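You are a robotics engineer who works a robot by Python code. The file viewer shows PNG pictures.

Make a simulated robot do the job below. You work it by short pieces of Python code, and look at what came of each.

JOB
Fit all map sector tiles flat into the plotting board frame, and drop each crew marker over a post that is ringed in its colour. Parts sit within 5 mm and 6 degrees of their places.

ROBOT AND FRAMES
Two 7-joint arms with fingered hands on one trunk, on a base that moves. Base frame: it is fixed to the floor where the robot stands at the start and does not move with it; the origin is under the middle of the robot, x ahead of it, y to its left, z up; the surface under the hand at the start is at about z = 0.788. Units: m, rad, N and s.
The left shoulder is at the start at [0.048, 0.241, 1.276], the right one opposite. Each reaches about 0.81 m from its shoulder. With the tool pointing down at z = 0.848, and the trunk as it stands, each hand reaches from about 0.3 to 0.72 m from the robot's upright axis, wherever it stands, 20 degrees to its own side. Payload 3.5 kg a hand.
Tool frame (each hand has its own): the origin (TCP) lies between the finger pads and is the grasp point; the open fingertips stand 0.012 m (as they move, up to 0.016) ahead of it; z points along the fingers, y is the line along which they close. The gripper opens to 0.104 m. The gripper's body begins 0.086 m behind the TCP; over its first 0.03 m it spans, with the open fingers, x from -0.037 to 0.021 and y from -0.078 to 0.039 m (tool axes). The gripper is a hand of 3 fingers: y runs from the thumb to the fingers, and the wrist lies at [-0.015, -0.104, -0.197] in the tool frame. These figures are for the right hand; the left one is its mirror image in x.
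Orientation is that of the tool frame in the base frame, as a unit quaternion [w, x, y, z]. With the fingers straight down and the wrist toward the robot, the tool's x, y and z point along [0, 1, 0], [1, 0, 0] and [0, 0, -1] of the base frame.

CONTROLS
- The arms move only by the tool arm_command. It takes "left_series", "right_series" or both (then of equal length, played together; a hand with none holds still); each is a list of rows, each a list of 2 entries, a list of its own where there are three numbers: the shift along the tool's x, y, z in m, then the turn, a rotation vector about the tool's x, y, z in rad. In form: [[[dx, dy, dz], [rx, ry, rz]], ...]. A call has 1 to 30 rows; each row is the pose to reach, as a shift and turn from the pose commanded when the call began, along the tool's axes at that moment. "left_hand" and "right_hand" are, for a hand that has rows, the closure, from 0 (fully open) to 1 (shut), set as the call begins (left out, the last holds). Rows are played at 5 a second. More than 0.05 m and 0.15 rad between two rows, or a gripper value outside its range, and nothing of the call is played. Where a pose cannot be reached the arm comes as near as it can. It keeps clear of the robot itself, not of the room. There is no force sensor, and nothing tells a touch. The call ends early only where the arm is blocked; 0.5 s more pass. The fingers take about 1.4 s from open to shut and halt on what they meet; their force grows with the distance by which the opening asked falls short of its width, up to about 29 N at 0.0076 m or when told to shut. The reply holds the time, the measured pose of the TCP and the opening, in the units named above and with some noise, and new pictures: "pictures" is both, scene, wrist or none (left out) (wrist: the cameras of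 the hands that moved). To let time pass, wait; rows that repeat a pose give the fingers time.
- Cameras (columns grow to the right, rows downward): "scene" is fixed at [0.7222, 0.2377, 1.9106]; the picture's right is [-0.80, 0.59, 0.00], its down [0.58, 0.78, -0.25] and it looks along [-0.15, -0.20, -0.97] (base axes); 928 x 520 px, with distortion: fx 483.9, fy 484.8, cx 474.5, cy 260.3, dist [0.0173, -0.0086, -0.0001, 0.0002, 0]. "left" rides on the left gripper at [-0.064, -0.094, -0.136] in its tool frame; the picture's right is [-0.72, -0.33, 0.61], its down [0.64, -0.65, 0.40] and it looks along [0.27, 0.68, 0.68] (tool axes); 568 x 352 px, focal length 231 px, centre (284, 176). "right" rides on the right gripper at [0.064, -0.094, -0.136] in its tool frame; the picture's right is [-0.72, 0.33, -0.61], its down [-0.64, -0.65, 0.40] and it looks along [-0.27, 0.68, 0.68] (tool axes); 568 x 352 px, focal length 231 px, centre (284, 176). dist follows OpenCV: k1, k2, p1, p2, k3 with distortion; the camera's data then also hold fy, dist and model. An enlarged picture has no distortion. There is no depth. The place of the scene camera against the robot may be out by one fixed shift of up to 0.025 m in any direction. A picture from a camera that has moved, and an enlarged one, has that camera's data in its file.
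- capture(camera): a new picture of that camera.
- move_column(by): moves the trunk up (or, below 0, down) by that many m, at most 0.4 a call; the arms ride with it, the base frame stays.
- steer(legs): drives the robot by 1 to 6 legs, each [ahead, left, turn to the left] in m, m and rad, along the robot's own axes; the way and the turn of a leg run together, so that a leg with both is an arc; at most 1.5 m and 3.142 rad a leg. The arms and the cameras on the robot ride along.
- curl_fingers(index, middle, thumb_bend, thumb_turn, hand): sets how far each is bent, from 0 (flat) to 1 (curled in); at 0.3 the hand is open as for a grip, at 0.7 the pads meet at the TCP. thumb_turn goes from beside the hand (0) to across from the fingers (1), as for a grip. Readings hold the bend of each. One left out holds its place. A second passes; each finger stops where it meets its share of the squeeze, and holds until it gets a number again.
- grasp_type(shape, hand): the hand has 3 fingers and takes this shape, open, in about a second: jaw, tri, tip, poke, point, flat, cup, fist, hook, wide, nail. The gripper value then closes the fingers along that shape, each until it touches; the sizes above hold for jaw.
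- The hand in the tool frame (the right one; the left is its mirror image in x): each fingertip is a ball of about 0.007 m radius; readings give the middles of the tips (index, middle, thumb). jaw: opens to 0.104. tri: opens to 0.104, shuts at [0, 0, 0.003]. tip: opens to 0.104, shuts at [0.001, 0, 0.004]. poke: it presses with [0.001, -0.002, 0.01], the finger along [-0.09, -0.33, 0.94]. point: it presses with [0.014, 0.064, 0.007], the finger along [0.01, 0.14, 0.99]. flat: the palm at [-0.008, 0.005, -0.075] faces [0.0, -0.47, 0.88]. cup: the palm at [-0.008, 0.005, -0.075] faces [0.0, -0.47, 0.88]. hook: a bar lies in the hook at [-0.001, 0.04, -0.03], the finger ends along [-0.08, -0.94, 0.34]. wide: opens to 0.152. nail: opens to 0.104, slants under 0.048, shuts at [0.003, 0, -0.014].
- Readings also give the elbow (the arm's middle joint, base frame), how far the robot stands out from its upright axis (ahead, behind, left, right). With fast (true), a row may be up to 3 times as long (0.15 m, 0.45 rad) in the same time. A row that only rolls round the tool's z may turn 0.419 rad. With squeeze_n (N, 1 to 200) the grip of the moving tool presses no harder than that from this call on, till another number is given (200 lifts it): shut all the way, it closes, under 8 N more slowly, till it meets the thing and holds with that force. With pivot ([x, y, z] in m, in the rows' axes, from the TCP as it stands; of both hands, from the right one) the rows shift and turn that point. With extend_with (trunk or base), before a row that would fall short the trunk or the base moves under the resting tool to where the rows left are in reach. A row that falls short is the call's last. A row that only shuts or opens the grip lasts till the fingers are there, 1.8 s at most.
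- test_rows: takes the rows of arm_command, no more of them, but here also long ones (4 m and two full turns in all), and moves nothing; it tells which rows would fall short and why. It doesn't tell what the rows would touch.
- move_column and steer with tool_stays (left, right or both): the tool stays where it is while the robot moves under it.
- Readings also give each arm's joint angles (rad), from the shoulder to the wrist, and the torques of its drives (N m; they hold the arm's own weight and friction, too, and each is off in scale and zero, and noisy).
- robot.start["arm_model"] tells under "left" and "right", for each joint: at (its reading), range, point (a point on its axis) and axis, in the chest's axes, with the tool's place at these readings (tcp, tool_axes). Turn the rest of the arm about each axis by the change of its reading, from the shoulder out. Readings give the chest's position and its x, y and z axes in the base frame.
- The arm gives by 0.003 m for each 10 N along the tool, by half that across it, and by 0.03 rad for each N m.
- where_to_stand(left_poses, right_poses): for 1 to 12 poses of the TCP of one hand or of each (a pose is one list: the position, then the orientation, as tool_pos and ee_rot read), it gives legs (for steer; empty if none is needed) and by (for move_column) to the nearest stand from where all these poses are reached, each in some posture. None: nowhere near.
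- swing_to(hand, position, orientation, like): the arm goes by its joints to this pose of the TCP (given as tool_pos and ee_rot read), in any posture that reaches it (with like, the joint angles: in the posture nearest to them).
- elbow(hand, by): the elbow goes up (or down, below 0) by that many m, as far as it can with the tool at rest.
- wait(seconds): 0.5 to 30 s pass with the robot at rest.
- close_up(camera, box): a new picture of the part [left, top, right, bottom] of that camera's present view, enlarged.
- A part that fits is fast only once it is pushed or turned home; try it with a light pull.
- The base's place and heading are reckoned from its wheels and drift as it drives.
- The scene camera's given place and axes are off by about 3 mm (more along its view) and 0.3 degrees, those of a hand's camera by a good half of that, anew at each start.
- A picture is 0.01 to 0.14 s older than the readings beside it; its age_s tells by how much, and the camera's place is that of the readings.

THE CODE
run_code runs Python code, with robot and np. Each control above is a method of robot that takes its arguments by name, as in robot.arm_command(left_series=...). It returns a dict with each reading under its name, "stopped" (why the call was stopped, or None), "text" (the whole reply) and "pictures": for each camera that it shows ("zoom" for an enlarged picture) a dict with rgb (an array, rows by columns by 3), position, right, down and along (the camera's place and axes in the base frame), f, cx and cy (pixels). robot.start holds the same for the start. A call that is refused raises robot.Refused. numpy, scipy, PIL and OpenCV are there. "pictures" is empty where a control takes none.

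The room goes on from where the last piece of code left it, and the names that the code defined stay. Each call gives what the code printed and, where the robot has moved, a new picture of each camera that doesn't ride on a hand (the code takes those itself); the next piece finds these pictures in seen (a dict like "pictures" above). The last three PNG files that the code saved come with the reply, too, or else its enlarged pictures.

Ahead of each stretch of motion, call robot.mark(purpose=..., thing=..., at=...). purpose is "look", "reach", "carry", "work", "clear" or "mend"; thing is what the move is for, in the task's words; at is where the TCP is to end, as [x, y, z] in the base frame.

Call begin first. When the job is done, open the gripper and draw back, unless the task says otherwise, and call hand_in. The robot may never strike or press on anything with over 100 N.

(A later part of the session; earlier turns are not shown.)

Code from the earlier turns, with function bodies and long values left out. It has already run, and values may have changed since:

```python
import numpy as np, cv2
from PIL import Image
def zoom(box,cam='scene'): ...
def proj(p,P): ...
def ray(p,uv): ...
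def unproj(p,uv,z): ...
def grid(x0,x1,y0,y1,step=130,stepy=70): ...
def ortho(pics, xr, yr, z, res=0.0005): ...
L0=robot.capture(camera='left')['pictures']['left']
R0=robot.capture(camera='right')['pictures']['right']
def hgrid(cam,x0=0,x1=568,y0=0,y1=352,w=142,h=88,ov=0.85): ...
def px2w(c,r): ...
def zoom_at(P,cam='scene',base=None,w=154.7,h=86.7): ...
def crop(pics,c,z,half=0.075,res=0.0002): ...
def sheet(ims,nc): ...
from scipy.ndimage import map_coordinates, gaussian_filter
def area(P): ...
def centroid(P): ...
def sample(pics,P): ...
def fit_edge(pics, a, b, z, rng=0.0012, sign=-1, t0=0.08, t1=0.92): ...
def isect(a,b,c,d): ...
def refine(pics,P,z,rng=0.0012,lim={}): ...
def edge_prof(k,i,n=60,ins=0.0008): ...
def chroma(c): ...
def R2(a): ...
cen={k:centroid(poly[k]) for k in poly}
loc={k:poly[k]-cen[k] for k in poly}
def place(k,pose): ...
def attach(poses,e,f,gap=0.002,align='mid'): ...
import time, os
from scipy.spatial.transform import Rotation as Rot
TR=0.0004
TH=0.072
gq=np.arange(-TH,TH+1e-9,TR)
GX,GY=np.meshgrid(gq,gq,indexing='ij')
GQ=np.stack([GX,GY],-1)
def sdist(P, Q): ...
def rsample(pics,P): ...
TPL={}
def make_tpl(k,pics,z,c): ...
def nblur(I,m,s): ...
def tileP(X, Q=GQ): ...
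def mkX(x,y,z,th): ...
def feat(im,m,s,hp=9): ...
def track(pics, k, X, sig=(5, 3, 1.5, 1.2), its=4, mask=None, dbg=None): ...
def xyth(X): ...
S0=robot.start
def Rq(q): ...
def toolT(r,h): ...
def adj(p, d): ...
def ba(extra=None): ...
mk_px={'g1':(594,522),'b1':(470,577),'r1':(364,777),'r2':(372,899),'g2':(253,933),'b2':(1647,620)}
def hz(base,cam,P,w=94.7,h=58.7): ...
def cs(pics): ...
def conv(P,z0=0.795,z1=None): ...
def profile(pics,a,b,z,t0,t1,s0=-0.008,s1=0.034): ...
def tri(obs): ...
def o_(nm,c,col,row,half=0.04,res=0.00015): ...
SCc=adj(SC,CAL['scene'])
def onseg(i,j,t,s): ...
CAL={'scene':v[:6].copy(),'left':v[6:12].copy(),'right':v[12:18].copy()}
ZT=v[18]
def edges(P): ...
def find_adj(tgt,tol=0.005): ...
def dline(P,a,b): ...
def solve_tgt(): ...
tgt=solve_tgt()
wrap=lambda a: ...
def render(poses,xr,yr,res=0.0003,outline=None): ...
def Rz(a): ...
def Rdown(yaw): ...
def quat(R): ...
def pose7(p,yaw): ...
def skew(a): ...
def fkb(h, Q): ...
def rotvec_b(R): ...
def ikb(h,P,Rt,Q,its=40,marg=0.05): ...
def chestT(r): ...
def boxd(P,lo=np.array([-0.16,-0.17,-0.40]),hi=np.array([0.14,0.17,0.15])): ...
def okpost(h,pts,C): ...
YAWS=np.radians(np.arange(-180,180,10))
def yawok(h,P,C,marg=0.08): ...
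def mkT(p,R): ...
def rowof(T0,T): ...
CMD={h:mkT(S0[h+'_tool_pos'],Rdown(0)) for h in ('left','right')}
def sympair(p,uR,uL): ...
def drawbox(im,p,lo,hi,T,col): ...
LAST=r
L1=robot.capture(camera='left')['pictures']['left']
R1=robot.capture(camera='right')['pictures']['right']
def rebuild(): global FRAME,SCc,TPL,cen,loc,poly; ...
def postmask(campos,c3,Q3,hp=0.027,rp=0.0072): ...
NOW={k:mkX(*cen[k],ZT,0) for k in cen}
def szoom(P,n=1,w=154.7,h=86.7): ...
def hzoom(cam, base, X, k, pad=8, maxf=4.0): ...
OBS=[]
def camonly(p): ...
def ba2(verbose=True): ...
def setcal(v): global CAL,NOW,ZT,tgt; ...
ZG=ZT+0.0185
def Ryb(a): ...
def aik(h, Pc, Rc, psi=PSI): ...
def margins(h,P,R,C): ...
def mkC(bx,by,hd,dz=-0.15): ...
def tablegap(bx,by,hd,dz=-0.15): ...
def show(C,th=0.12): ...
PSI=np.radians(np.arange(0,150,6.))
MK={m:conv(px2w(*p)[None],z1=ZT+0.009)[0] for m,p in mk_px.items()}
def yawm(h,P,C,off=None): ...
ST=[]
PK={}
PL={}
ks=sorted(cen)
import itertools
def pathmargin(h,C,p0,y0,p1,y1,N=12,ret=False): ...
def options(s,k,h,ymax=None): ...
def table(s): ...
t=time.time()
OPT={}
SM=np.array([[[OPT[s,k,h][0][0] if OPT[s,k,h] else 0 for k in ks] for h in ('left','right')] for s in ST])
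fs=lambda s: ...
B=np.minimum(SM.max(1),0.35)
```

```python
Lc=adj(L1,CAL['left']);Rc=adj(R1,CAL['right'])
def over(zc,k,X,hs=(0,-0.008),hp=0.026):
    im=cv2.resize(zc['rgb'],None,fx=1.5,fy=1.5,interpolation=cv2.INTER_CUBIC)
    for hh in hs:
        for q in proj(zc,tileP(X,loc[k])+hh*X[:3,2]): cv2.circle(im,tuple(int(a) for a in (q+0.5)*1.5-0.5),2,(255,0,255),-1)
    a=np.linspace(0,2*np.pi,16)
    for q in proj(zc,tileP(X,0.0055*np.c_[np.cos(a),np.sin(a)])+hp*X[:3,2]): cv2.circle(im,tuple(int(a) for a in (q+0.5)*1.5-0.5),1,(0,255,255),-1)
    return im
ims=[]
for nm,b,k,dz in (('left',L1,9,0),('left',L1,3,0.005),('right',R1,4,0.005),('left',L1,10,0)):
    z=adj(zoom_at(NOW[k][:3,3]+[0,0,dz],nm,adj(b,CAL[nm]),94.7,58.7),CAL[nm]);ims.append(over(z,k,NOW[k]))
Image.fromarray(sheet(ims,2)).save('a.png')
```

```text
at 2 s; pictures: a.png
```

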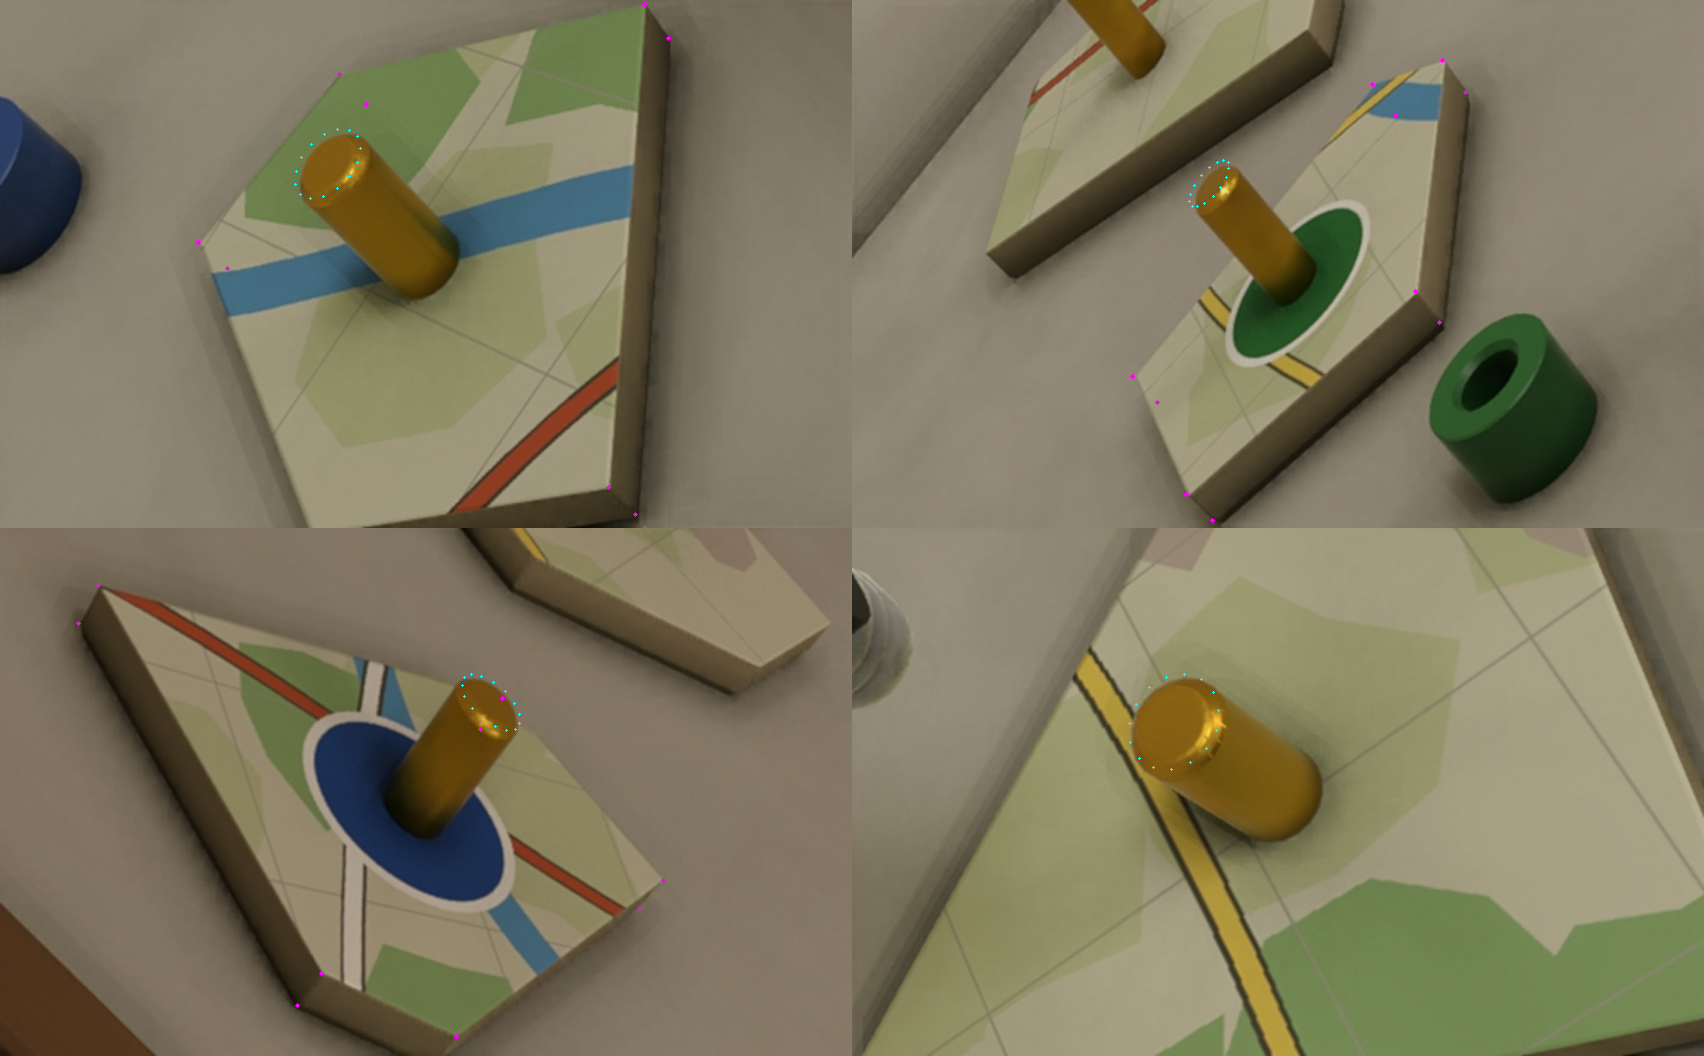

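```python
import re,json
def camT(p):
    A=np.c_[p['right'],p['down'],p['along']];U,_,Vt=np.linalg.svd(A);return mkT(p['position'],U@Vt)
MNT={'left':[np.linalg.inv(toolT(S0,'left'))@camT(L0),np.linalg.inv(toolT(LAST,'left'))@camT(L1)],'right':[np.linalg.inv(toolT(S0,'right'))@camT(R0),np.linalg.inv(toolT(LAST,'right'))@camT(R1)]}
def mount(h): return mkT(np.mean([m[:3,3] for m in MNT[h]],0),Rot.from_matrix([m[:3,:3] for m in MNT[h]]).mean().as_matrix())
for h in MNT:
    for m in MNT[h]: print(h,m[:3,3].round(4),Rot.from_matrix(m[:3,:3]).as_rotvec().round(4))
def readcmd(h):
    # commanded pose, read from test_rows (moves nothing)
    ft=np.array(LAST[h+'_fingertips']);A=[];B=[]
    for d in ([0,0,0],[.5,0,0],[-.5,0,0],[0,.5,0],[0,-.5,0],[0,0,.5],[0,0,-.5],[.2137,.1713,-.1371],[-.1931,.2371,-.2113]):
        r=robot.test_rows(**{h+'_series':[[[float(a) for a in d],[0,0,0]]]})
        B+=r[h+' fingertips at the last pose, as now bent (base frame)'];A+=list(ft+d)
    A=np.array(A);B=np.array(B);R=Rot.align_vectors(B-B.mean(0),A-A.mean(0))[0].as_matrix()
    return mkT(B.mean(0)-R@A.mean(0),R)
def yawof(T): return np.arctan2(T[1,1],T[0,1])
def desc(T):
    y=yawof(T);return '%s yaw %.2f tilt %s'%(T[:3,3].round(4),np.degrees(y),np.degrees(Rot.from_matrix(T[:3,:3]@Rdown(y).T).as_rotvec()[:2]).round(2))
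t=time.time()
for h,p in (('left',L1),('right',R1)):
    CMD[h]=readcmd(h);print(h,'cmd',desc(CMD[h]),'\n     act',desc(camT(p)@np.linalg.inv(mount(h))))
print(time.time()-t)
for k,h in ((10,'left'),(8,'left'),(9,'left'),(12,'right'),(13,'right'),(11,'right')): print(k,h,[(float(a),b,c) for a,b,c in sorted(options((-0.0015,-0.0015,0.003),k,h),key=lambda o:o[1])])
```

```text
left [-0.0656 -0.0957 -0.1342] [-0.6807 -0.8376 -2.3473]
left [-0.0649 -0.0953 -0.1357] [-0.6788 -0.8328 -2.342 ]
right [ 0.0628 -0.0923 -0.1352] [-0.6789  0.8323  2.3436]
right [ 0.0634 -0.0927 -0.1354] [-0.6797  0.836   2.3433]
left cmd [0.395  0.2789 0.8574] yaw 0.00 tilt [-0.   6.6] 
     act [0.3949 0.2794 0.8585] yaw -0.01 tilt [-0.18  6.35]
right cmd [ 0.5438 -0.0831  0.871 ] yaw 0.06 tilt [-0.01  0.02] 
     act [ 0.5434 -0.0833  0.8712] yaw -0.01 tilt [ 0.09 -0.16]
9.55300760269165
10 left [(0.4, -180, -88), (0.45, -170, -78), (0.49, -160, -68), (0.54, -150, -58), (0.57, -140, -48), (0.51, -130, -38), (0.44, -120, -28), (0.39, -110, -18), (0.33, -100, -8), (0.29, -90, 2), (0.24, -80, 12), (0.19, -70, 22), (0.13, -60, 32), (0.07, -50, 42), (0.1, 130, 222), (0.19, 140, 232), (0.26, 150, 242), (0.34, 160, 252), (0.38, 170, 262)]
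8 left [(0.38, -60, -121), (0.58, -50, -111), (0.7, -40, -101), (0.61, -30, -91), (0.54, -20, -81), (0.47, -10, -71), (0.42, 0, -61), (0.37, 10, -51), (0.35, 20, -41), (0.34, 30, -31), (0.35, 40, -21), (0.37, 50, -11), (0.42, 60, -1), (0.39, 70, 9), (0.34, 80, 19), (0.29, 90, 29), (0.24, 100, 39), (0.2, 110, 49)]
9 left [(0.12, -150, -81), (0.26, -140, -71), (0.4, -130, -61), (0.53, -120, -51), (0.61, -110, -41), (0.57, -100, -31), (0.54, -90, -21), (0.52, -80, -11), (0.51, -70, -1), (0.49, -60, 9), (0.49, -50, 19), (0.42, -40, 29), (0.37, -30, 39), (0.32, -20, 49), (0.27, -10, 59), (0.23, 0, 69), (0.19, 10, 79), (0.15, 20, 89), (0.11, 30, 99), (0.05, 40, 109)]
12 right [(0.07, -100, 9), (0.15, -90, 19), (0.19, -80, 29), (0.15, -70, 39), (0.11, -60, 49), (0.08, -50, 59), (0.06, -40, 69), (0.06, -20, 89), (0.09, -10, 99), (0.13, 0, 109), (0.18, 10, 119), (0.25, 20, 129), (0.32, 30, 139), (0.38, 40, 149), (0.36, 50, 159), (0.32, 60, 169), (0.28, 70, 179), (0.21, 80, 189), (0.15, 90, 199), (0.06, 100, 209)]
13 right [(0.12, -130, -79), (0.18, -120, -69), (0.15, -110, -59), (0.22, -100, -49), (0.22, -90, -39), (0.21, -80, -29), (0.21, -70, -19), (0.18, -60, -9), (0.17, -50, 1), (0.17, -40, 11), (0.2, -30, 21), (0.23, -20, 31), (0.28, -10, 41), (0.34, 0, 51), (0.41, 10, 61), (0.49, 20, 71), (0.57, 30, 81), (0.65, 40, 91), (0.72, 50, 101), (0.68, 60, 111), (0.58, 70, 121), (0.51, 80, 131), (0.46, 90, 141), (0.4, 100, 151), (0.31, 110, 161), (0.22, 120, 171), (0.16, 130, 181), (0.16, 140, 191), (0.08, 150, 201)]
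11 right [(0.09, -40, -59), (0.18, -30, -49), (0.26, -20, -39), (0.33, -10, -29), (0.4, 0, -19), (0.47, 10, -9), (0.52, 20, 1), (0.58, 30, 11), (0.62, 40, 21), (0.66, 50, 31), (0.68, 60, 41), (0.57, 70, 51), (0.39, 80, 61), (0.15, 90, 71)]
at 2 s; pictures: scene
```

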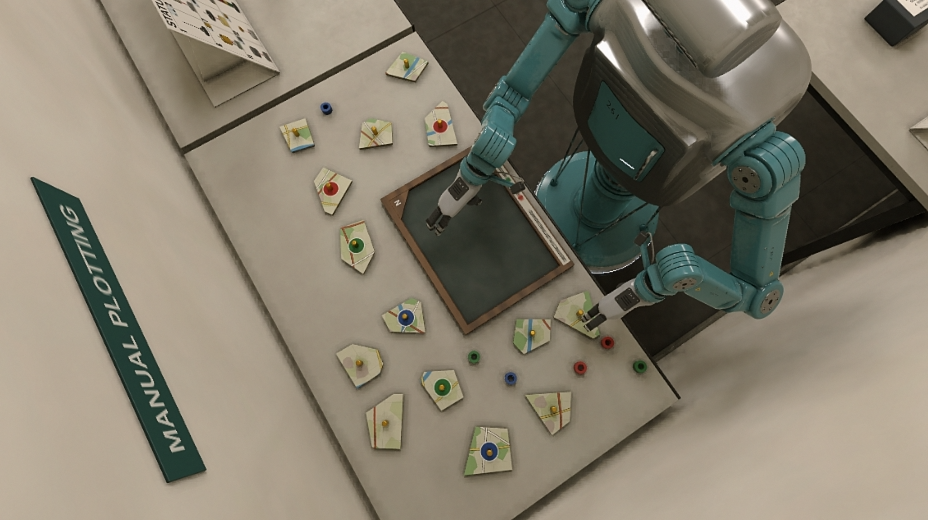

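```python
def bez_path(W,rad):
    # polyline of 4D points (x,y,z,yaw) with rounded corners; rad: per corner (before, after) in m
    W=[np.array(w,float) for w in W];sc=np.array([1,1,1,0.2]);out=[W[0]]
    for i in range(1,len(W)-1):
        a,b,c=W[i-1],W[i],W[i+1];la=np.linalg.norm((b-a)*sc);lc=np.linalg.norm((c-b)*sc)
        if la<1e-6 or lc<1e-6: out.append(b);continue
        fa=min(rad[i-1][0]/la,0.5 if i>1 else 1);fc=min(rad[i-1][1]/lc,0.5 if i<len(W)-2 else 1)
        p,q=b+(a-b)*fa,b+(c-b)*fc
        out+=[(1-t)**2*p+2*t*(1-t)*b+t*t*q for t in np.linspace(0,1,15)]
    out.append(W[-1]);D=[out[0]]
    for a,b in zip(out[:-1],out[1:]):
        n=int(np.linalg.norm((b-a)*sc)/0.001)+1;D+=[a+(b-a)*t for t in np.linspace(0,1,n+1)[1:]]
    return np.array(D)
def timing(D,v0=0.012,v1=0.008,vmax=0.046,wmax=0.14,acc=0.011):
    d=np.diff(D,axis=0);ds=np.maximum(np.linalg.norm(d[:,:3],axis=1),abs(d[:,3])*vmax/wmax)+1e-9;s=np.r_[0,np.cumsum(ds)];m=(s[1:]+s[:-1])/2
    v=np.minimum(vmax,np.minimum(np.sqrt(v0**2+2*acc*m),np.sqrt(v1**2+2*acc*(s[-1]-m))))
    return np.r_[0,np.cumsum(ds/v)]
def resample(D,tt,n): return np.stack([np.interp(np.linspace(0,tt[-1],n+1)[1:],tt,D[:,j]) for j in range(4)],1)
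YAWU={'left':0.0,'right':0.0}
def cur4(h):
    y=yawof(CMD[h]);return np.array([*CMD[h][:3,3],YAWU[h]+wrap(y-YAWU[h])])
def tiltof(T): return Rot.from_matrix(T[:3,:3]@Rdown(yawof(T)).T).as_rotvec()
def route(h,goal,zc=0.865,via=(),r0=0.025,r1=0.02,start=None):
    a=cur4(h) if start is None else np.array(start,float);g=np.array(goal,float)
    W=[a,[a[0],a[1],max(zc,a[2]),a[3]]]+[list(v) for v in via]+[[g[0],g[1],max(zc,g[2]),g[3]],g]
    return bez_path(W,[(r0,0.05)]+[(0.08,0.08)]*len(via)+[(0.05,r1)])
def poses_of(h,D,n=None,tilt1=None,**kw):
    tt=timing(D,**kw);n=n or max(1,int(np.ceil(tt[-1])));S=resample(D,tt,n);t0=tiltof(CMD[h]);t1=np.zeros(3) if tilt1 is None else np.array(tilt1)
    Ts=[]
    for i,p in enumerate(S):
        f=min(1,(i+1)/max(1,min(n,8)));Ts.append(mkT(p[:3],Rot.from_rotvec(t0*(1-f)+t1*f).as_matrix()@Rdown(p[3])))
    return Ts,S
def checksteps(h,Ts):
    P=[CMD[h]]+Ts;return max(np.linalg.norm(a[:3,3]-b[:3,3]) for a,b in zip(P,P[1:])),max(Rot.from_matrix(a[:3,:3].T@b[:3,:3]).magnitude() for a,b in zip(P,P[1:]))
def build(paths,**kw):
    out={}
    for h,D in paths.items():
        Ts,S=poses_of(h,D,**kw)
        while checksteps(h,Ts)[1]>0.148 or checksteps(h,Ts)[0]>0.0495: Ts,S=poses_of(h,D,len(Ts)+1,**kw)
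        out[h]=(Ts,S)
    n=max(len(o[0]) for o in out.values())
    return {h:(Ts+[Ts[-1]]*(n-len(Ts)),S[-1]) for h,(Ts,S) in out.items()}
def test(B):
    n=len(next(iter(B.values()))[0]);idx=np.unique(np.linspace(0,n-1,min(n,30)).round().astype(int))
    r=robot.test_rows(**{h+'_series':[rowof(CMD[h],B[h][0][i]) for i in idx] for h in B})
    ok=r['text'].startswith('every row');return ok,'%d rows: '%n+'\n'.join(l for l in r['text'].split('\n') if 'fingertips' not in l)
LOG=[];CAM={}
def actual(h): return camT(CAM[h])@np.linalg.inv(mount(h))
def after(r,hands,quiet=False):
    global LAST
    LAST=r
    for h in hands:
        CAM[h]=r['pictures'][h] if h in r['pictures'] else robot.capture(camera=h)['pictures'][h]
        MNT[h].append(np.linalg.inv(toolT(r,h))@camT(CAM[h]));A=actual(h)
        LOG.append((h,r[h+'_joint angles'],chestT(r),CMD[h].copy(),A))
        if not quiet: print(h,desc(A),'err',((A[:3,3]-CMD[h][:3,3])*1e3).round(1),'gap',r[h+'_finger_gap'],'elbow',r[h+'_elbow'],'q',np.round(r[h+'_joint angles'],2).tolist())
    if r['stopped']: print('STOPPED',r['stopped'])
    extra=[l for l in r['text'].split('\n') if not re.match(r'(left_|right_|time_s|trunk travel|robot x|stands out|chest )',l)]
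    if extra: print(extra)
def play(B,grip={},**kw):
    n=len(next(iter(B.values()))[0]);nch=-(-n//30);cuts=np.linspace(0,n,nch+1).round().astype(int)
    for i0,i1 in zip(cuts,cuts[1:]):
        a={h+'_series':[rowof(CMD[h],T) for T in B[h][0][i0:i1]] for h in B};a.update({h+'_hand':float(c) for h,c in grip.items()})
        r=robot.arm_command(**a,**kw)
        for h in B: CMD[h]=B[h][0][i1-1].copy()
        if r['stopped']: break
    for h in B: YAWU[h]=B[h][1][3]
    after(r,list(B));return r
GOFF={'left':np.array([0.0025,0.001,0]),'right':np.array([-0.0025,0.001,0])}
def grasp4(h,xy,z,yaw): return np.array([*(np.array(xy)-(Rdown(yaw)@GOFF[h])[:2]),z,yaw])
rad=np.radians
B=build({'left':route('left',grasp4('left',NOW[10][:2,3],0.845,rad(-120)),zc=0.87),'right':route('right',grasp4('right',NOW[12][:2,3],0.86,rad(45)),zc=0.875)})
print(test(B))
# whole carry, tested ahead
def testchain(h,W):
    rows=[]
    a=cur4(h)
    for w in W:
        w=np.array(w,float);n=int(max(1,np.ceil(abs(w[3]-a[3])/0.6),np.ceil(np.linalg.norm(w[:3]-a[:3])/0.15)))
        rows+=[a+(w-a)*t for t in np.linspace(0,1,n+1)[1:]];a=w
    r=robot.test_rows(**{h+'_series':[rowof(CMD[h],mkT(p[:3],Rdown(p[3]))) for p in rows]})
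    return '%d rows: '%len(rows)+' '.join(l for l in r['text'].split('\n') if 'fingertips' not in l)
def chain(h,k,yaw,d=None):
    d=wrap(tgt[k][2]-xyth(NOW[k])[2]) if d is None else d;a=NOW[k][:2,3];b=tgt[k][:2]
    return testchain(h,[[*a,0.865,yaw],[*a,ZG,yaw],[*a,0.875,yaw],[*b,0.875,yaw+d],[*b,ZG+0.006,yaw+d]])
for y in (-140,-120,-100): print(y,chain('left',10,rad(y)))
for y in (30,45,60): print(y,chain('right',12,rad(y)))
```

```text
(True, '18 rows: every row is in reach')
-140 11 rows: left hand would fall short: row 10, 11 (row 10: the arm would meet the other arm; short by 0.046 m and 0.209 rad; the last pose is in reach with the trunk moved by 0.05 m; with extend_with the robot looks for a place from which the rows are in reach)
-120 10 rows: left hand would fall short: row 9 (row 9: the arm would meet the other arm; short by 0.006 m and 0.035 rad; another posture of the arm reaches the last pose; with extend_with the robot looks for a place from which the rows are in reach)
-100 9 rows: left hand would fall short: row 8, 9 (row 8: the arm would meet the other arm; short by 0.017 m and 0.07 rad; the last pose is in reach with the trunk moved by 0.1 m; with extend_with the robot looks for a place from which the rows are in reach)
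30 9 rows: every row is in reach
45 9 rows: every row is in reach
60 9 rows: every row is in reach
at 2 s; pictures: scene
```

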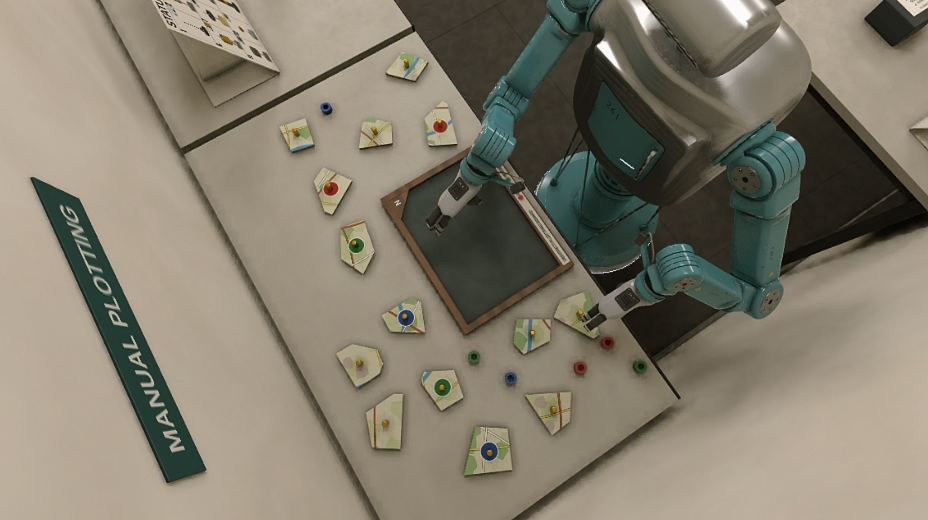

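```python
def simq(h,q0,Ts,C):
    q=np.array([q0],float);out=[]
    for T in Ts:
        Tc=np.linalg.inv(C)@T;q,e,pts=ikb(h,Tc[None,:3,3],Tc[None,:3,:3],q,12,0.03);out.append((q[0].copy(),C[:3,:3]@pts[0,3]+C[:3,3],e[0]))
    return out
for h in B:
    s=simq(h,LAST[h+'_joint angles'],B[h][0],chestT(LAST));print('guess',h,s[-1][0].round(2),s[-1][1].round(3),min(a[1][2] for a in s).round(3))
robot.mark(purpose='reach',thing='map sector tile',at=B['left'][1][:3].round(4).tolist())
r=play(B,{'left':0.65,'right':0.65})
print(r['left_fingertips'],r['right_fingertips'],r['chest position'])
def both(hs=('left','right')): Image.fromarray(np.hstack([CAM[h]['rgb'] for h in hs])).resize((852*len(hs),528),Image.LANCZOS).save('h.png')
both()
```

```text
guess left [ 0.84  0.7  -0.41  1.67  1.59 -1.96 -1.39] [0.254 0.425 0.947] 0.897
guess right [ 0.25  0.66  0.34  2.16  1.19 -1.72 -0.47] [ 0.129 -0.434  0.892] 0.873
left [0.4373 0.256  0.8446] yaw -119.99 tilt [-0.11  0.21] err [-0.4 -1.4 -0.4] gap 0.0354 elbow [0.253, 0.4524, 0.9803] q [0.95, 0.84, -0.65, 1.67, 1.74, -1.78, -1.41]
right [ 0.4164 -0.3352  0.8597] yaw 44.93 tilt [-0.05  0.01] err [-1.6 -1.2 -0.3] gap 0.0359 elbow [0.1154, -0.4621, 0.9172] q [0.18, 0.8, 0.3, 2.17, 1.26, -1.57, -0.42]
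["left joints allow a turn about the tool's z of: [2.094, -2.618]", "right joints allow a turn about the tool's z of: [1.396, -3.142]"]
[[-0.0063, 0.0254, 0.0043], [0.0113, 0.0251, 0.0039], [0.0003, -0.026, 0.0026]] [[0.0057, 0.0257, 0.0041], [-0.0116, 0.0246, 0.0035], [-0.0006, -0.0261, 0.0021]] [0.0712, -0.0005, 1.1271]
at 6 s; pictures: scene, h.png
```

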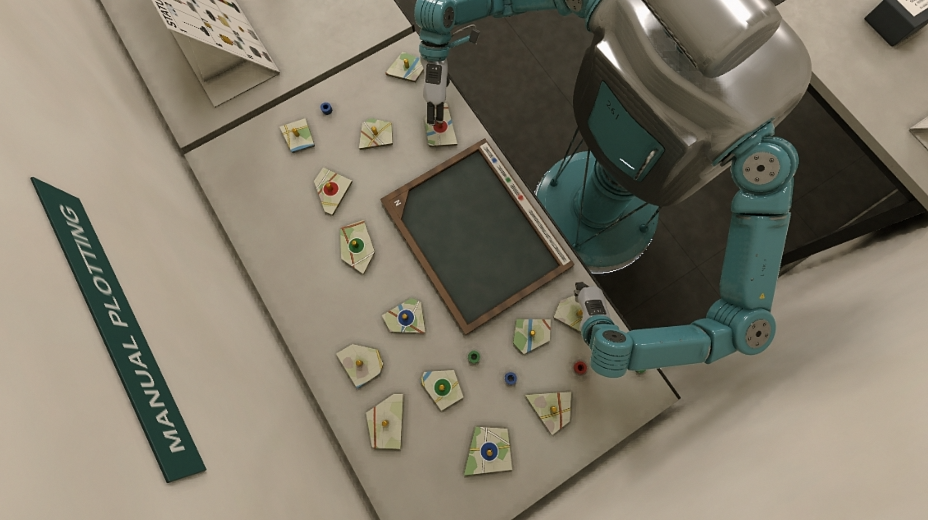

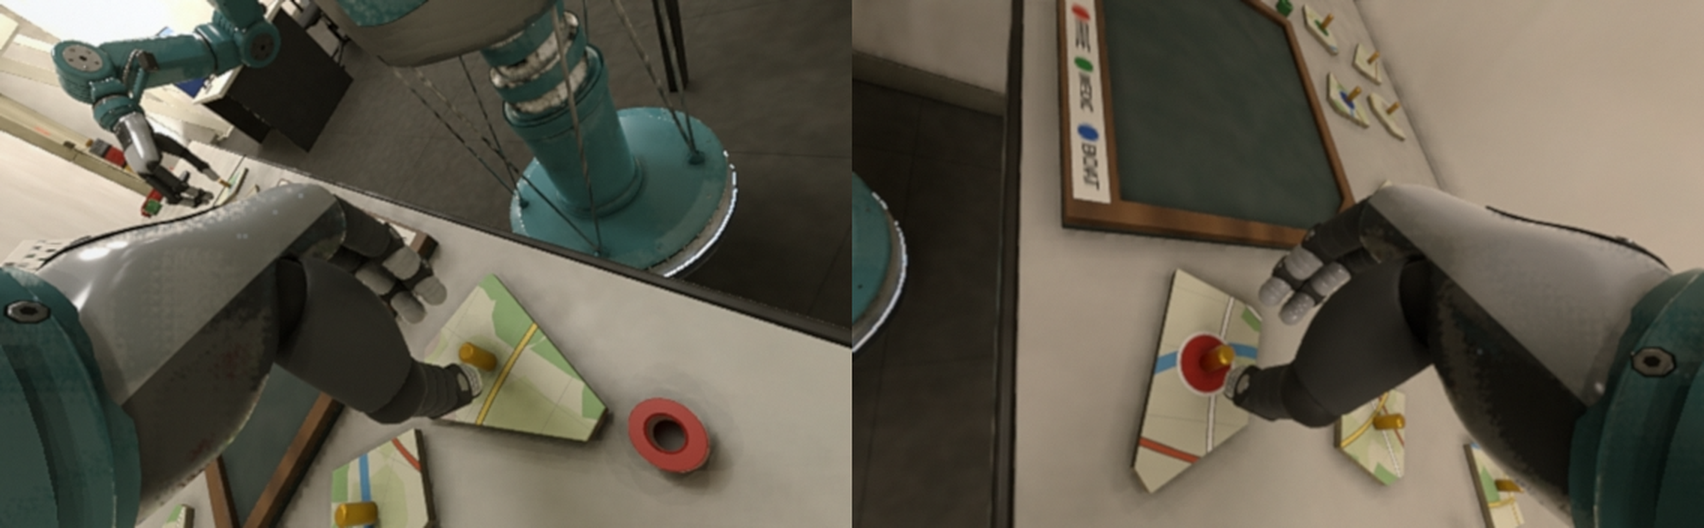

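```python
def fresh(h):
    CAM[h]=robot.capture(camera=h)['pictures'][h];return actual(h)
def hsee(h,k,X,dbg=None,sig=(5,3,1.5,1.2),**kw):
    z=hzoom(h,CAM[h],X,k)
    if z is None: return X,dict(n=0,ncc=0),None
    zc=adj(z,CAL[h]);X2,info=track([zc],k,X,sig=sig,dbg=dbg,**kw);return X2,info,z
def dd(X,Y): d=xyth(X)-xyth(Y);d[2]=wrap(d[2]);return (d*[1e3,1e3,57.3]).round(2)
def addobs(h,z,X,Xs,st=0,pts=((0,0),),sg=0.0003):
    zc=adj(z,CAL[h])
    for q in pts: OBS.append((h,camonly(z),st,proj(zc,tileP(X,np.array(q,float))),proj(SCc,tileP(Xs,np.array(q,float))),Xs[2,3]-ZT,sg))
dbg=[]
for h,kk in (('left',(10,9)),('right',(12,11,4,3))):
    A=fresh(h);print(h,desc(A),((A[:3,3]-CMD[h][:3,3])*1e3).round(1))
    for k in kk:
        X,info,z=hsee(h,k,NOW[k],dbg);print(h,k,dd(X,NOW[k]),info)
        if info['ncc']>0.85 and info['n']>0.5: addobs(h,z,X,NOW[k],sg=0.0002 if k in (10,12) else 0.0004)
Image.fromarray(sheet(dbg,3)).save('a.png')
v=ba2()
```

```text
left [0.4373 0.256  0.8446] yaw -119.99 tilt [-0.11  0.21] [-0.4 -1.4 -0.4]
left 10 [0.83 0.65 0.02] {'n': np.float64(0.76), 'ncc': 0.954, 'sd': array([0.01, 0.01, 0.01])}
left 9 [ 0.98  0.57 -0.02] {'n': np.float64(0.51), 'ncc': 0.994, 'sd': array([0.  , 0.02, 0.02])}
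right [ 0.4164 -0.3352  0.8597] yaw 44.93 tilt [-0.05  0.01] [-1.6 -1.2 -0.3]
right 12 [ 1.15 -1.02  0.03] {'n': np.float64(0.81), 'ncc': 0.936, 'sd': array([0.01, 0.01, 0.02])}
right 11 [ 0.31 -0.97  0.04] {'n': np.float64(0.65), 'ncc': 0.945, 'sd': array([0.01, 0.01, 0.02])}
right 4 [-0.34 -1.97 -0.17] {'n': np.float64(0.78), 'ncc': 0.901, 'sd': array([0.02, 0.02, 0.04])}
right 3 [ 0.94 -0.72  0.68] {'n': np.float64(0.79), 'ncc': 0.853, 'sd': array([0.03, 0.03, 0.14])}
res [-0.1  0.7  0.3  0.2  0.5  0.3  0.4  0.5  0.3 -0.3 -0.2 -0.5 -0.  -0.6
  0.5 -0.8 -1.3 -0.2 -0.1  0.1 -0.4  0.2 -0.1  0.2 -0.1 -0.4  0.8  0.3
 -0.1  0.2 -0.8 -0.3 -0.7 -1.1  0.9  0.7  0.8  0.4 -0.1 -0.   0.2  0.3
 -0.1  0.6 -0.2 -0.8 -0.1 -0.8  0.1  0.7 -0.7  0.5 -1.1 -1.   0.2 -1.7
 -0.  -0.8  0.4 -0.7  0.4  0.7 -0.6 -0.1 -0.4  1.  -0.   0.1 -0.1]
[-8.69, 6.07, -13.04, -3.85, 0.94, -6.73, -0.01, -1.21, 0.63, -2.24, 1.07, 2.06, -0.83, -0.2, -0.6, 2.97, -0.08, 0.21, 789.18]
sd [2.68 2.33 1.2  1.99 2.21 0.54 0.63 0.43 0.68 0.78 0.7  0.66 0.72 0.57
 0.83 0.72 0.85 0.63 1.03]
at 6 s; pictures: a.png
```

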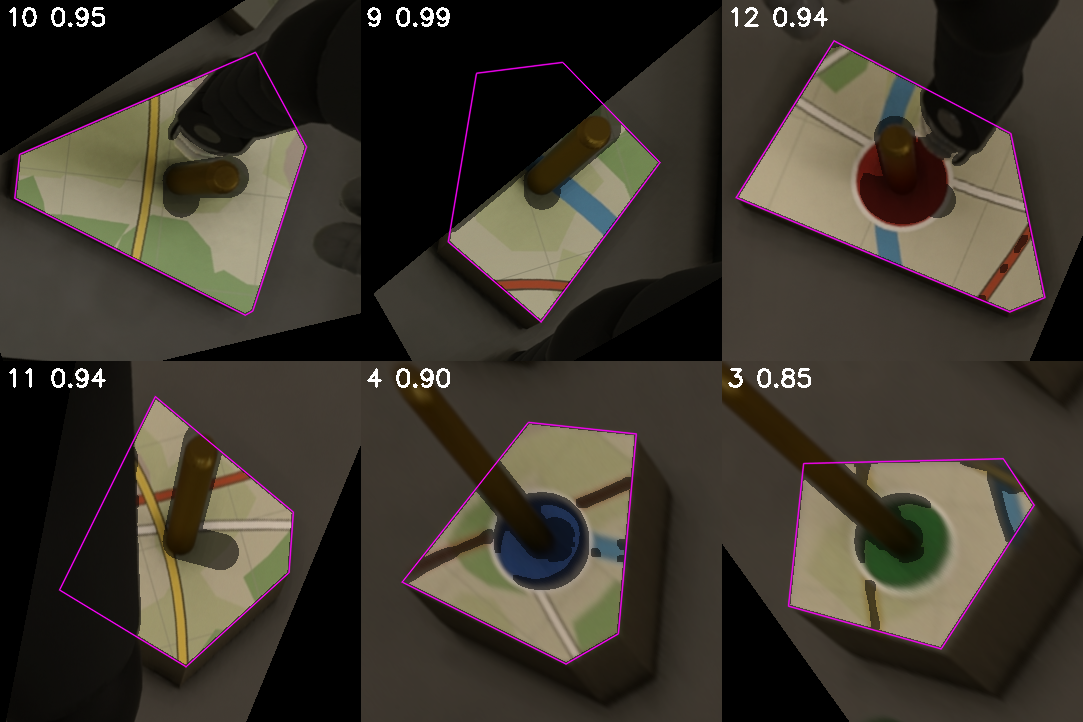

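```python
import io,contextlib
with contextlib.redirect_stdout(io.StringIO()): setcal(v)
ZG=ZT+0.019
def line(h,goal,**kw): return build({h:bez_path([cur4(h),np.array(goal,float)],[])},**kw)
h='left';g=grasp4(h,NOW[10][:2,3],ZG,rad(-120));e=actual(h)[:3,3]-CMD[h][:3,3];print(g,e)
g[:2]-=0.5*e[:2]
B=line(h,g,v0=0.008,v1=0.005,acc=0.005);print(test(B))
robot.mark(purpose='reach',thing='map sector tile',at=g[:3].round(4).tolist())
r=play(B);A=actual(h)
X,info,z=hsee(h,10,NOW[10]);print(dd(X,NOW[10]),info,'post in tool',((np.linalg.inv(A)@X)[:3,3]*1e3).round(1))
Image.fromarray(z['rgb']).resize((1136,704)).save('a.png')
```

```text
[ 0.43840899  0.25756556  0.80818117 -2.0943951 ] [-0.00044071 -0.00143161 -0.00038865]
(True, '4 rows: every row is in reach')
left [0.4363 0.2574 0.8074] yaw -120.01 tilt [0.02 0.21] err [-2.4 -0.8 -0.8] gap 0.0354 elbow [0.2457, 0.4496, 0.9712] q [0.9, 0.83, -0.68, 1.63, 1.68, -1.73, -1.49]
["left joints allow a turn about the tool's z of: [2.094, -2.793]"]
[-1.06  1.41 -0.16] {'n': np.float64(0.58), 'ncc': 0.826, 'sd': array([0.03, 0.02, 0.04])} post in tool [ 2.7 -0.9 18.2]
at 8 s; pictures: scene, a.png
```

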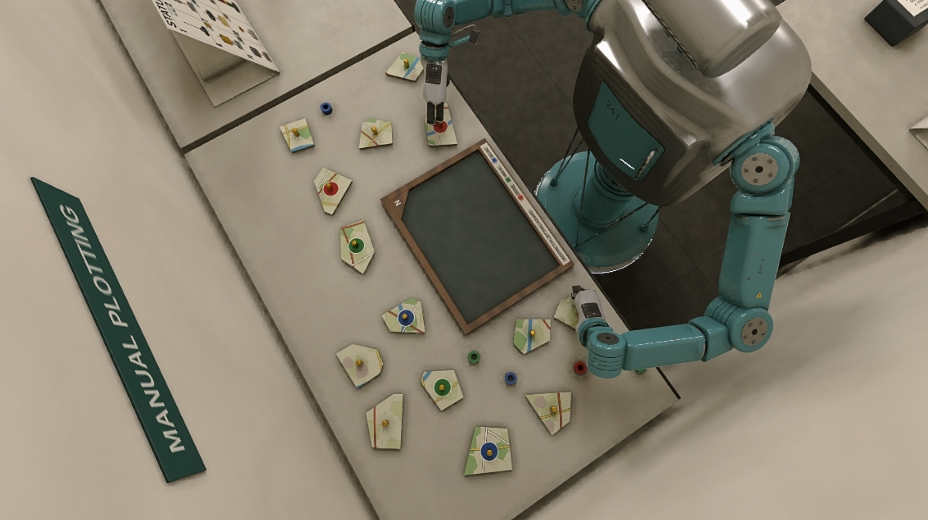

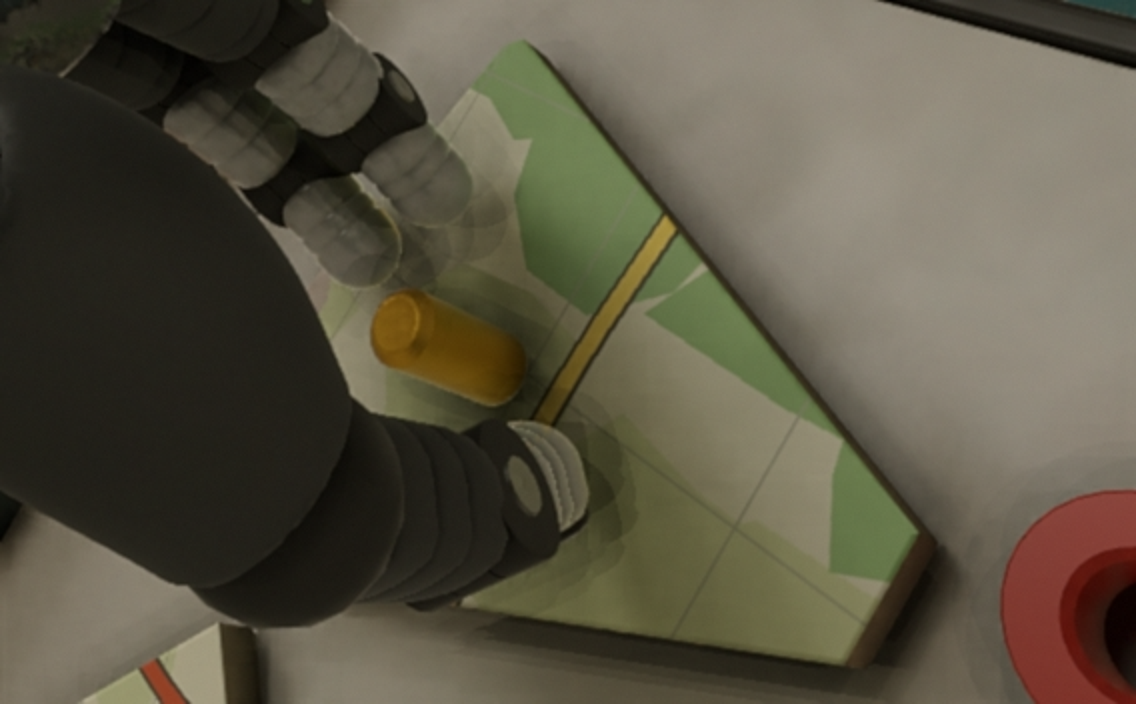

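```python
A=fresh('left');print(desc(A),((A[:3,3]-CMD['left'][:3,3])*1e3).round(1))
def occl(T,im,m,s):
    sg=max(1.5,s*0.9);LT=nblur(np.log(T+12).astype(np.float32),m,sg);LI=nblur(np.log(im+12).astype(np.float32),m,sg)
    lum=(LI-LT).mean(-1);ref=np.percentile(lum[m],75);g=m&(lum>ref-0.4)
    if g.sum()<200: return m&False
    F=np.concatenate([LT-LT[g].mean(0),np.ones(GX.shape+(1,)),GQ*20],-1)
    # shared gain on brightness, shared gain on chroma, offset and a slope
    l=F[...,:3].mean(-1,keepdims=True);c=F[...,:3]-l;LIl=LI.mean(-1,keepdims=True);LIc=LI-LIl
    for it in range(3):
        idx=np.nonzero(g);idx=tuple(a[::5] for a in idx)
        Al=np.concatenate([l,F[...,3:]],-1);Am=Al[idx];w=np.linalg.solve(Am.T@Am+np.diag([3,0,1,1]),Am.T@LIl[idx][:,0]+[3,0,0,0]);rl=LIl[...,0]-Al@w
        o=LIc[idx].mean(0)-c[idx].mean(0);ga=(((LIc[idx]-o)*c[idx]).sum()+0.5)/((c[idx]**2).sum()+0.5);rc=LIc-o-ga*c
        cn=np.linalg.norm(rc,axis=-1);cs_=np.linalg.norm(c,axis=-1)
        g=m&(rl>-0.42)&(rl<0.3)&(cn<0.075+0.3*cs_+0.012*s)
        if g.sum()<200: return m&False
    bad=cv2.morphologyEx((m&~g).astype(np.uint8),cv2.MORPH_OPEN,np.ones((7,7),np.uint8))
    return m&~(cv2.dilate(bad,np.ones((7,7),np.uint8))>0)
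def handmask(Th,ft,cam):
    # returns a function: True where a point is not hidden by the hand (capsules along the fingers)
    def f(P):
        vis=np.ones(P.shape[:-1],bool);D=P-cam;Ln=np.linalg.norm(D,axis=-1,keepdims=True);D=D/Ln
        for c,r_ in handballs(Th,ft):
            w=c-cam;t=D@w;vis&=~((w@w-t*t<r_*r_)&(t<Ln[...,0]+0.002))
        return vis
    return f
def handballs(Th,ft):
    ft=np.array(ft);out=[]
    for t in ft[:2]:
        for a in np.linspace(0,1,5): out.append((t+a*np.array([0,0.012,-0.02]),0.009))
    for a in np.linspace(0,1,5): out.append((ft[2]+a*np.array([0,-0.008,-0.02]),0.0095))
    return [(Th[:3,:3]@c+Th[:3,3],r_) for c,r_ in out]
def jac(Q,cam_l):
    # shift in the tile plane for a small move (x,y,z,rx,ry,rz) of the tile, seen from cam_l (tile frame)
    d=np.c_[Q,np.zeros(len(Q))]-cam_l;kx,ky=d[:,0]/d[:,2],d[:,1]/d[:,2];o=np.ones(len(Q));z=np.zeros(len(Q))
    return np.stack([o,z,-kx,-kx*Q[:,1],kx*Q[:,0],-Q[:,1]],-1),np.stack([z,o,-ky,-ky*Q[:,1],ky*Q[:,0],Q[:,0]],-1)
def edge_terms(k,im,good,cam_l,rng=4):
    # outline edges: brightness step between the top face and what lies outside
    Lg=cv2.GaussianBlur(np.log(im+12).astype(np.float32),(0,0),0.7);Js=[];rs=[];ws=[];pts=[]
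    for a,b in edges(loc[k]):
        L=np.linalg.norm(b-a)
        if L<0.01: continue
        d=(b-a)/L;n=np.array([d[1],-d[0]]);ts=np.arange(0.003,L-0.003,0.0008);ss=np.arange(-rng,rng+.01,0.25)*TR
        Q=a+ts[:,None]*d;inn=np.round((Q-n*0.0022+TH)/TR).astype(int).clip(0,len(gq)-1);ok=good[inn[:,0],inn[:,1]]
        if ok.sum()<6: continue
        S=((Q[:,None]+ss[None,:,None]*n+TH)/TR).astype(np.float32);I=cv2.remap(Lg,S[...,1],S[...,0],cv2.INTER_CUBIC)
        G=-np.gradient(np.exp(I).mean(-1),axis=1)/np.exp(I).mean(-1)[:,:3].mean(1,keepdims=True);G=gaussian_filter(G,(1,1));j=G.argmax(1);gm=G.max(1)
        ok&=(j>0)&(j<len(ss)-1)&(gm>0.012);j=j.clip(1,len(ss)-2);i=np.arange(len(j))
        s=ss[j]+0.25*TR*np.clip(0.5*(G[i,j-1]-G[i,j+1])/np.minimum(G[i,j-1]-2*G[i,j]+G[i,j+1],-1e-9),-.5,.5)
        if ok.sum()<6: continue
        Jx,Jy=jac(Q[ok],cam_l);Js.append(Jx*n[0]+Jy*n[1]);rs.append(s[ok]);pts.append(Q[ok]+s[ok,None]*n)
    if not Js: return np.zeros((0,6)),np.zeros(0),np.zeros((0,2))
    return np.vstack(Js),np.concatenate(rs),np.vstack(pts)
def track6(views,k,X,dof=3,sig=(5,3,1.5,1.0),its=4,dbg=None,prior=None,we=1.0):
    T,mt=TPL[k];X=X.copy();X0=X.copy();free=[0,1,5] if dof==3 else ([0,1,2,5] if dof==4 else list(range(6)))
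    for s in sig:
        for it in range(its):
            H=np.zeros((6,6));bv=np.zeros(6);infos=[];shown=[];P=tileP(X)
            for pics,mask in views:
                cam=np.asarray(pics[0]['position']);cl=X[:3,:3].T@(cam-X[:3,3])
                im,vv=rsample(pics,P);m=mt&vv&~postmask(cam,X[:3,3],P,0.027,0.0075)
                if mask is not None: m&=mask(P)
                m2=occl(T,im,m,s) if m.sum()>400 else m&False
                me=cv2.erode(m2.astype(np.uint8),np.ones((3,3),np.uint8))>0
                if me.sum()<400: infos.append((0,0,0));continue
                A=feat(T,m2,s,5);B=feat(im,m2,s,5);B=B*np.sqrt((A[me]**2).sum()/(B[me]**2).sum())
                gx,gy=np.gradient((A+B)/2,TR,axis=(0,1));Jx,Jy=jac(GQ[me],cl)
                J=(gx[me][:,:,None]*Jx[:,None]+gy[me][:,:,None]*Jy[:,None]).reshape(-1,6);r=(A-B)[me].ravel()
                # template and picture gradients must agree, else noise holds the estimate back
                rms=max(np.sqrt(np.mean(r**2)),0.006);w=1/(1+(r/(3*rms))**2)/(rms**2*250)
                H+=J.T@(J*w[:,None]);bv+=J.T@(w*r);ncc=float((A[me]*B[me]).sum()/(A[me]**2).sum());ep=np.zeros((0,2));em=0
                if we>0 and s<=3:
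                    Je,re_,ep=edge_terms(k,im,m2,cl,rng=4 if s>1.2 else 2.5)
                    if len(re_):
                        w=we/(1+(re_/(0.0002*s))**2)/(0.00015**2*12);H+=Je.T@(Je*w[:,None]);bv+=Je.T@(w*re_);em=float(np.median(abs(re_))*1e3)
                infos.append((round(float(m2.sum()/mt.sum()),2),round(ncc,3),round(em,2)));shown.append((im,m2,ep))
            if not shown: return X,dict(n=0,ncc=0,v=infos)
            fr=free if s<=3 else [0,1,5]
            D=np.linalg.inv(X)@X0;e0=np.r_[D[:3,3],Rot.from_matrix(D[:3,:3]).as_rotvec()];pw=1/np.array(prior or [0.02,0.02,0.002,0.05,0.05,0.3])**2
            H+=np.diag(pw);bv+=pw*e0;d=np.zeros(6);d[fr]=np.linalg.solve(H[np.ix_(fr,fr)],bv[fr])
            X=X@mkT(d[:3],Rot.from_rotvec(d[3:]).as_matrix())
            if np.linalg.norm(d[:3])<1e-5*s and np.linalg.norm(d[3:])<2e-4*s: break
    sd=np.sqrt(np.diag(np.linalg.inv(H[np.ix_(free,free)])))*np.array([1e3]*3+[57.3]*3)[free]
    if dbg is not None:
        for im,m2,ep in shown:
            o=im.copy();o[~m2]*=0.6;o=np.clip(o*1.15,0,255).astype(np.uint8)[::-1,::-1].copy()
            cv2.polylines(o,[np.round((TH-loc[k][:,::-1])/TR*16).astype(np.int32)],True,(255,0,255),1,cv2.LINE_AA,4)
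            for q in ep[::2]: o[int(round((TH-q[0])/TR)),int(round((TH-q[1])/TR))]=(0,255,255)
            cv2.putText(o,'%d'%k,(5,25),0,0.8,(255,255,255),2);dbg.append(o)
    return X,dict(n=max(i[0] for i in infos),ncc=max(i[1] for i in infos),v=infos,sd=sd.round(2).tolist())
def hview(h,k,X):
    z=hzoom(h,CAM[h],X,k)
    if z is None: return None
    zc=adj(z,CAL[h]);return ([zc],handmask(actual(h),LAST[h+'_fingertips'],zc['position'])),z
def sview(X,h=None):
    p=szoom(X[:3,3]);return (p,handmask(actual(h),LAST[h+'_fingertips'],p[0]['position']) if h else None)
def desc6(X):
    y=xyth(X)[2];return '%s th %.2f tilt %s'%((X[:3,3]*1e3).round(2),np.degrees(y),np.degrees(Rot.from_matrix(X[:3,:3]@Rz(-y)).as_rotvec()[:2]).round(2))
dbg=[];hv,z=hview('left',10,NOW[10]);sv=sview(NOW[10],'left');print(desc6(NOW[10]));t=time.time()
for views,dof,we in (([hv],3,1),([hv],3,0),([hv],6,1),([sv],3,1),([hv,sv],6,1)):
    X,info=track6(views,10,NOW[10],dof,dbg=dbg,we=we);print(dof,we,desc6(X),info)
print(time.time()-t);Image.fromarray(sheet(dbg,3)).save('a.png')
```

```text
[0.4363 0.2574 0.8074] yaw -120.01 tilt [0.02 0.21] [-2.4 -0.8 -0.8]
[440.07 255.45 789.18] th 1.55 tilt [0. 0.]
3 1 [438.94 256.86 789.18] th 1.31 tilt [0. 0.] {'n': 0.62, 'ncc': 0.822, 'v': [(0.62, 0.822, 0.08)], 'sd': [0.04, 0.03, 0.07]}
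3 0 [439.01 256.86 789.18] th 1.37 tilt [0. 0.] {'n': 0.62, 'ncc': 0.812, 'v': [(0.62, 0.812, 0)], 'sd': [0.07, 0.04, 0.1]}
6 1 [438.94 257.02 789.37] th 1.35 tilt [0.26 0.02] {'n': 0.62, 'ncc': 0.818, 'v': [(0.62, 0.818, 0.04)], 'sd': [0.04, 0.14, 0.21, 0.2, 0.24, 0.08]}
3 1 [439.99 255.4  789.18] th 1.57 tilt [0. 0.] {'n': 0.37, 'ncc': 0.944, 'v': [(0.37, 0.944, 0.08)], 'sd': [0.06, 0.04, 0.11]}
6 1 [439.24 255.44 786.85] th 1.62 tilt [-0.44  0.6 ] {'n': 0.61, 'ncc': 0.942, 'v': [(0.61, 0.812, 0.51), (0.37, 0.942, 0.09)], 'sd': [0.05, 0.03, 0.09, 0.2, 0.25, 0.08]}
13.243809700012207
at 8 s; pictures: a.png
```

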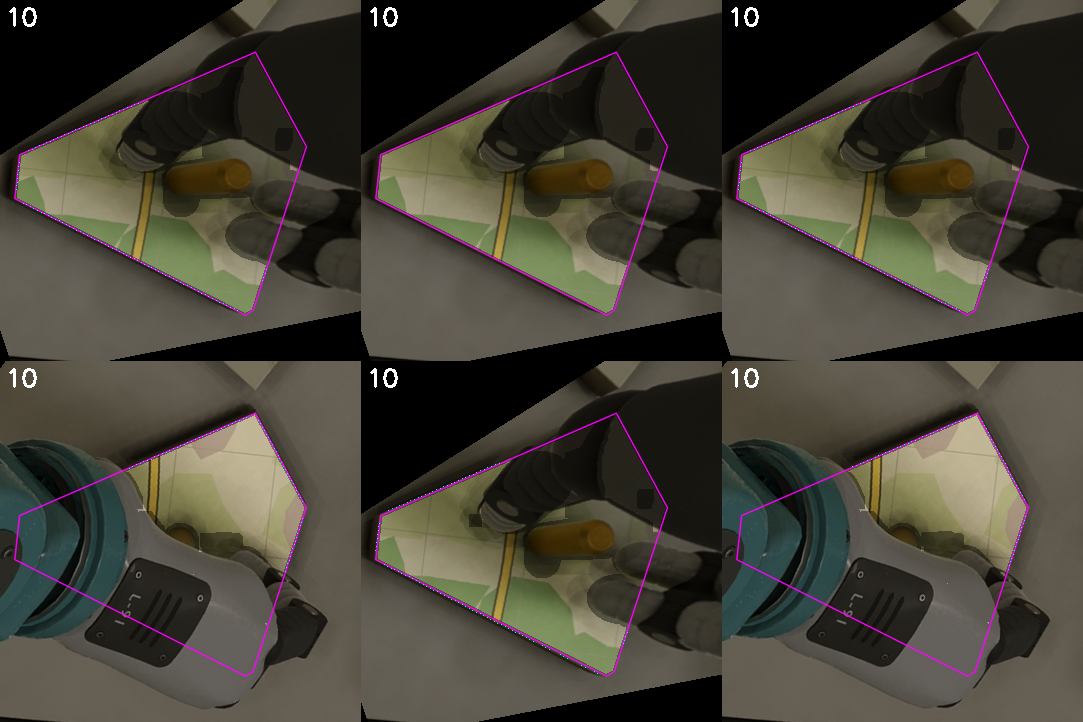

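```python
print(LAST['robot x, y, heading'],LAST['chest position'],LAST['chest axes'])
def grip(h,c,sq=None,quiet=False):
    a={h+'_series':[[[0,0,0],[0,0,0]]],h+'_hand':float(c)}
    if sq: a['squeeze_n']=sq
    r=robot.arm_command(**a);after(r,[h],quiet);return r
r=grip('left',1.0,8);print(r['left_fingertips'],r['left_bend'],r['time_s'])
dbg=[];hv,z=hview('left',10,NOW[10]);sv=sview(NOW[10],'left')
Xh,info=track6([hv],10,X,6,dbg=dbg);print('hand',desc6(Xh),info)
Xs,info=track6([sv],10,NOW[10],3,dbg=dbg);print('scene',desc6(Xs),info)
print('in tool',desc6(np.diag([1,-1,-1,1.])@np.linalg.inv(actual('left'))@Xh))
Image.fromarray(sheet(dbg,2)).save('b.png');Image.fromarray(z['rgb']).resize((1136,704)).save('a.png')
```

```text
[-0.0015, -0.0015, 0.003] [0.0712, -0.0005, 1.1271] [[0.98, 0.0, -0.199], [0.0, 1.0, 0.0], [0.199, 0.0, 0.98]]
left [0.4366 0.2574 0.8075] yaw -119.96 tilt [0.02 0.14] err [-2.  -0.9 -0.7] gap 0.0043 elbow [0.2457, 0.4496, 0.9712] q [0.9, 0.83, -0.68, 1.63, 1.68, -1.73, -1.48]
["left joints allow a turn about the tool's z of: [2.094, -2.793]"]
[[-0.0057, 0.0055, 0.0033], [0.0111, 0.0091, 0.0039], [-0.0003, -0.0108, 0.0028]] [0.7, 0.69, 0.67, 1.0] 9.6
hand [438.97 256.13 789.5 ] th 6.04 tilt [0.58 0.18] {'n': 0.54, 'ncc': 0.825, 'v': [(0.54, 0.825, 0.05)], 'sd': [0.04, 0.12, 0.16, 0.2, 0.15, 0.07]}
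scene [440.02 254.66 789.18] th 6.18 tilt [0. 0.] {'n': 0.36, 'ncc': 0.674, 'v': [(0.36, 0.674, 0.06)], 'sd': [0.08, 0.06, 0.15]}
in tool [  2.74   0.1  -17.98] th 35.99 tilt [0.46 0.32]
at 10 s; pictures: scene, b.png, a.png
```

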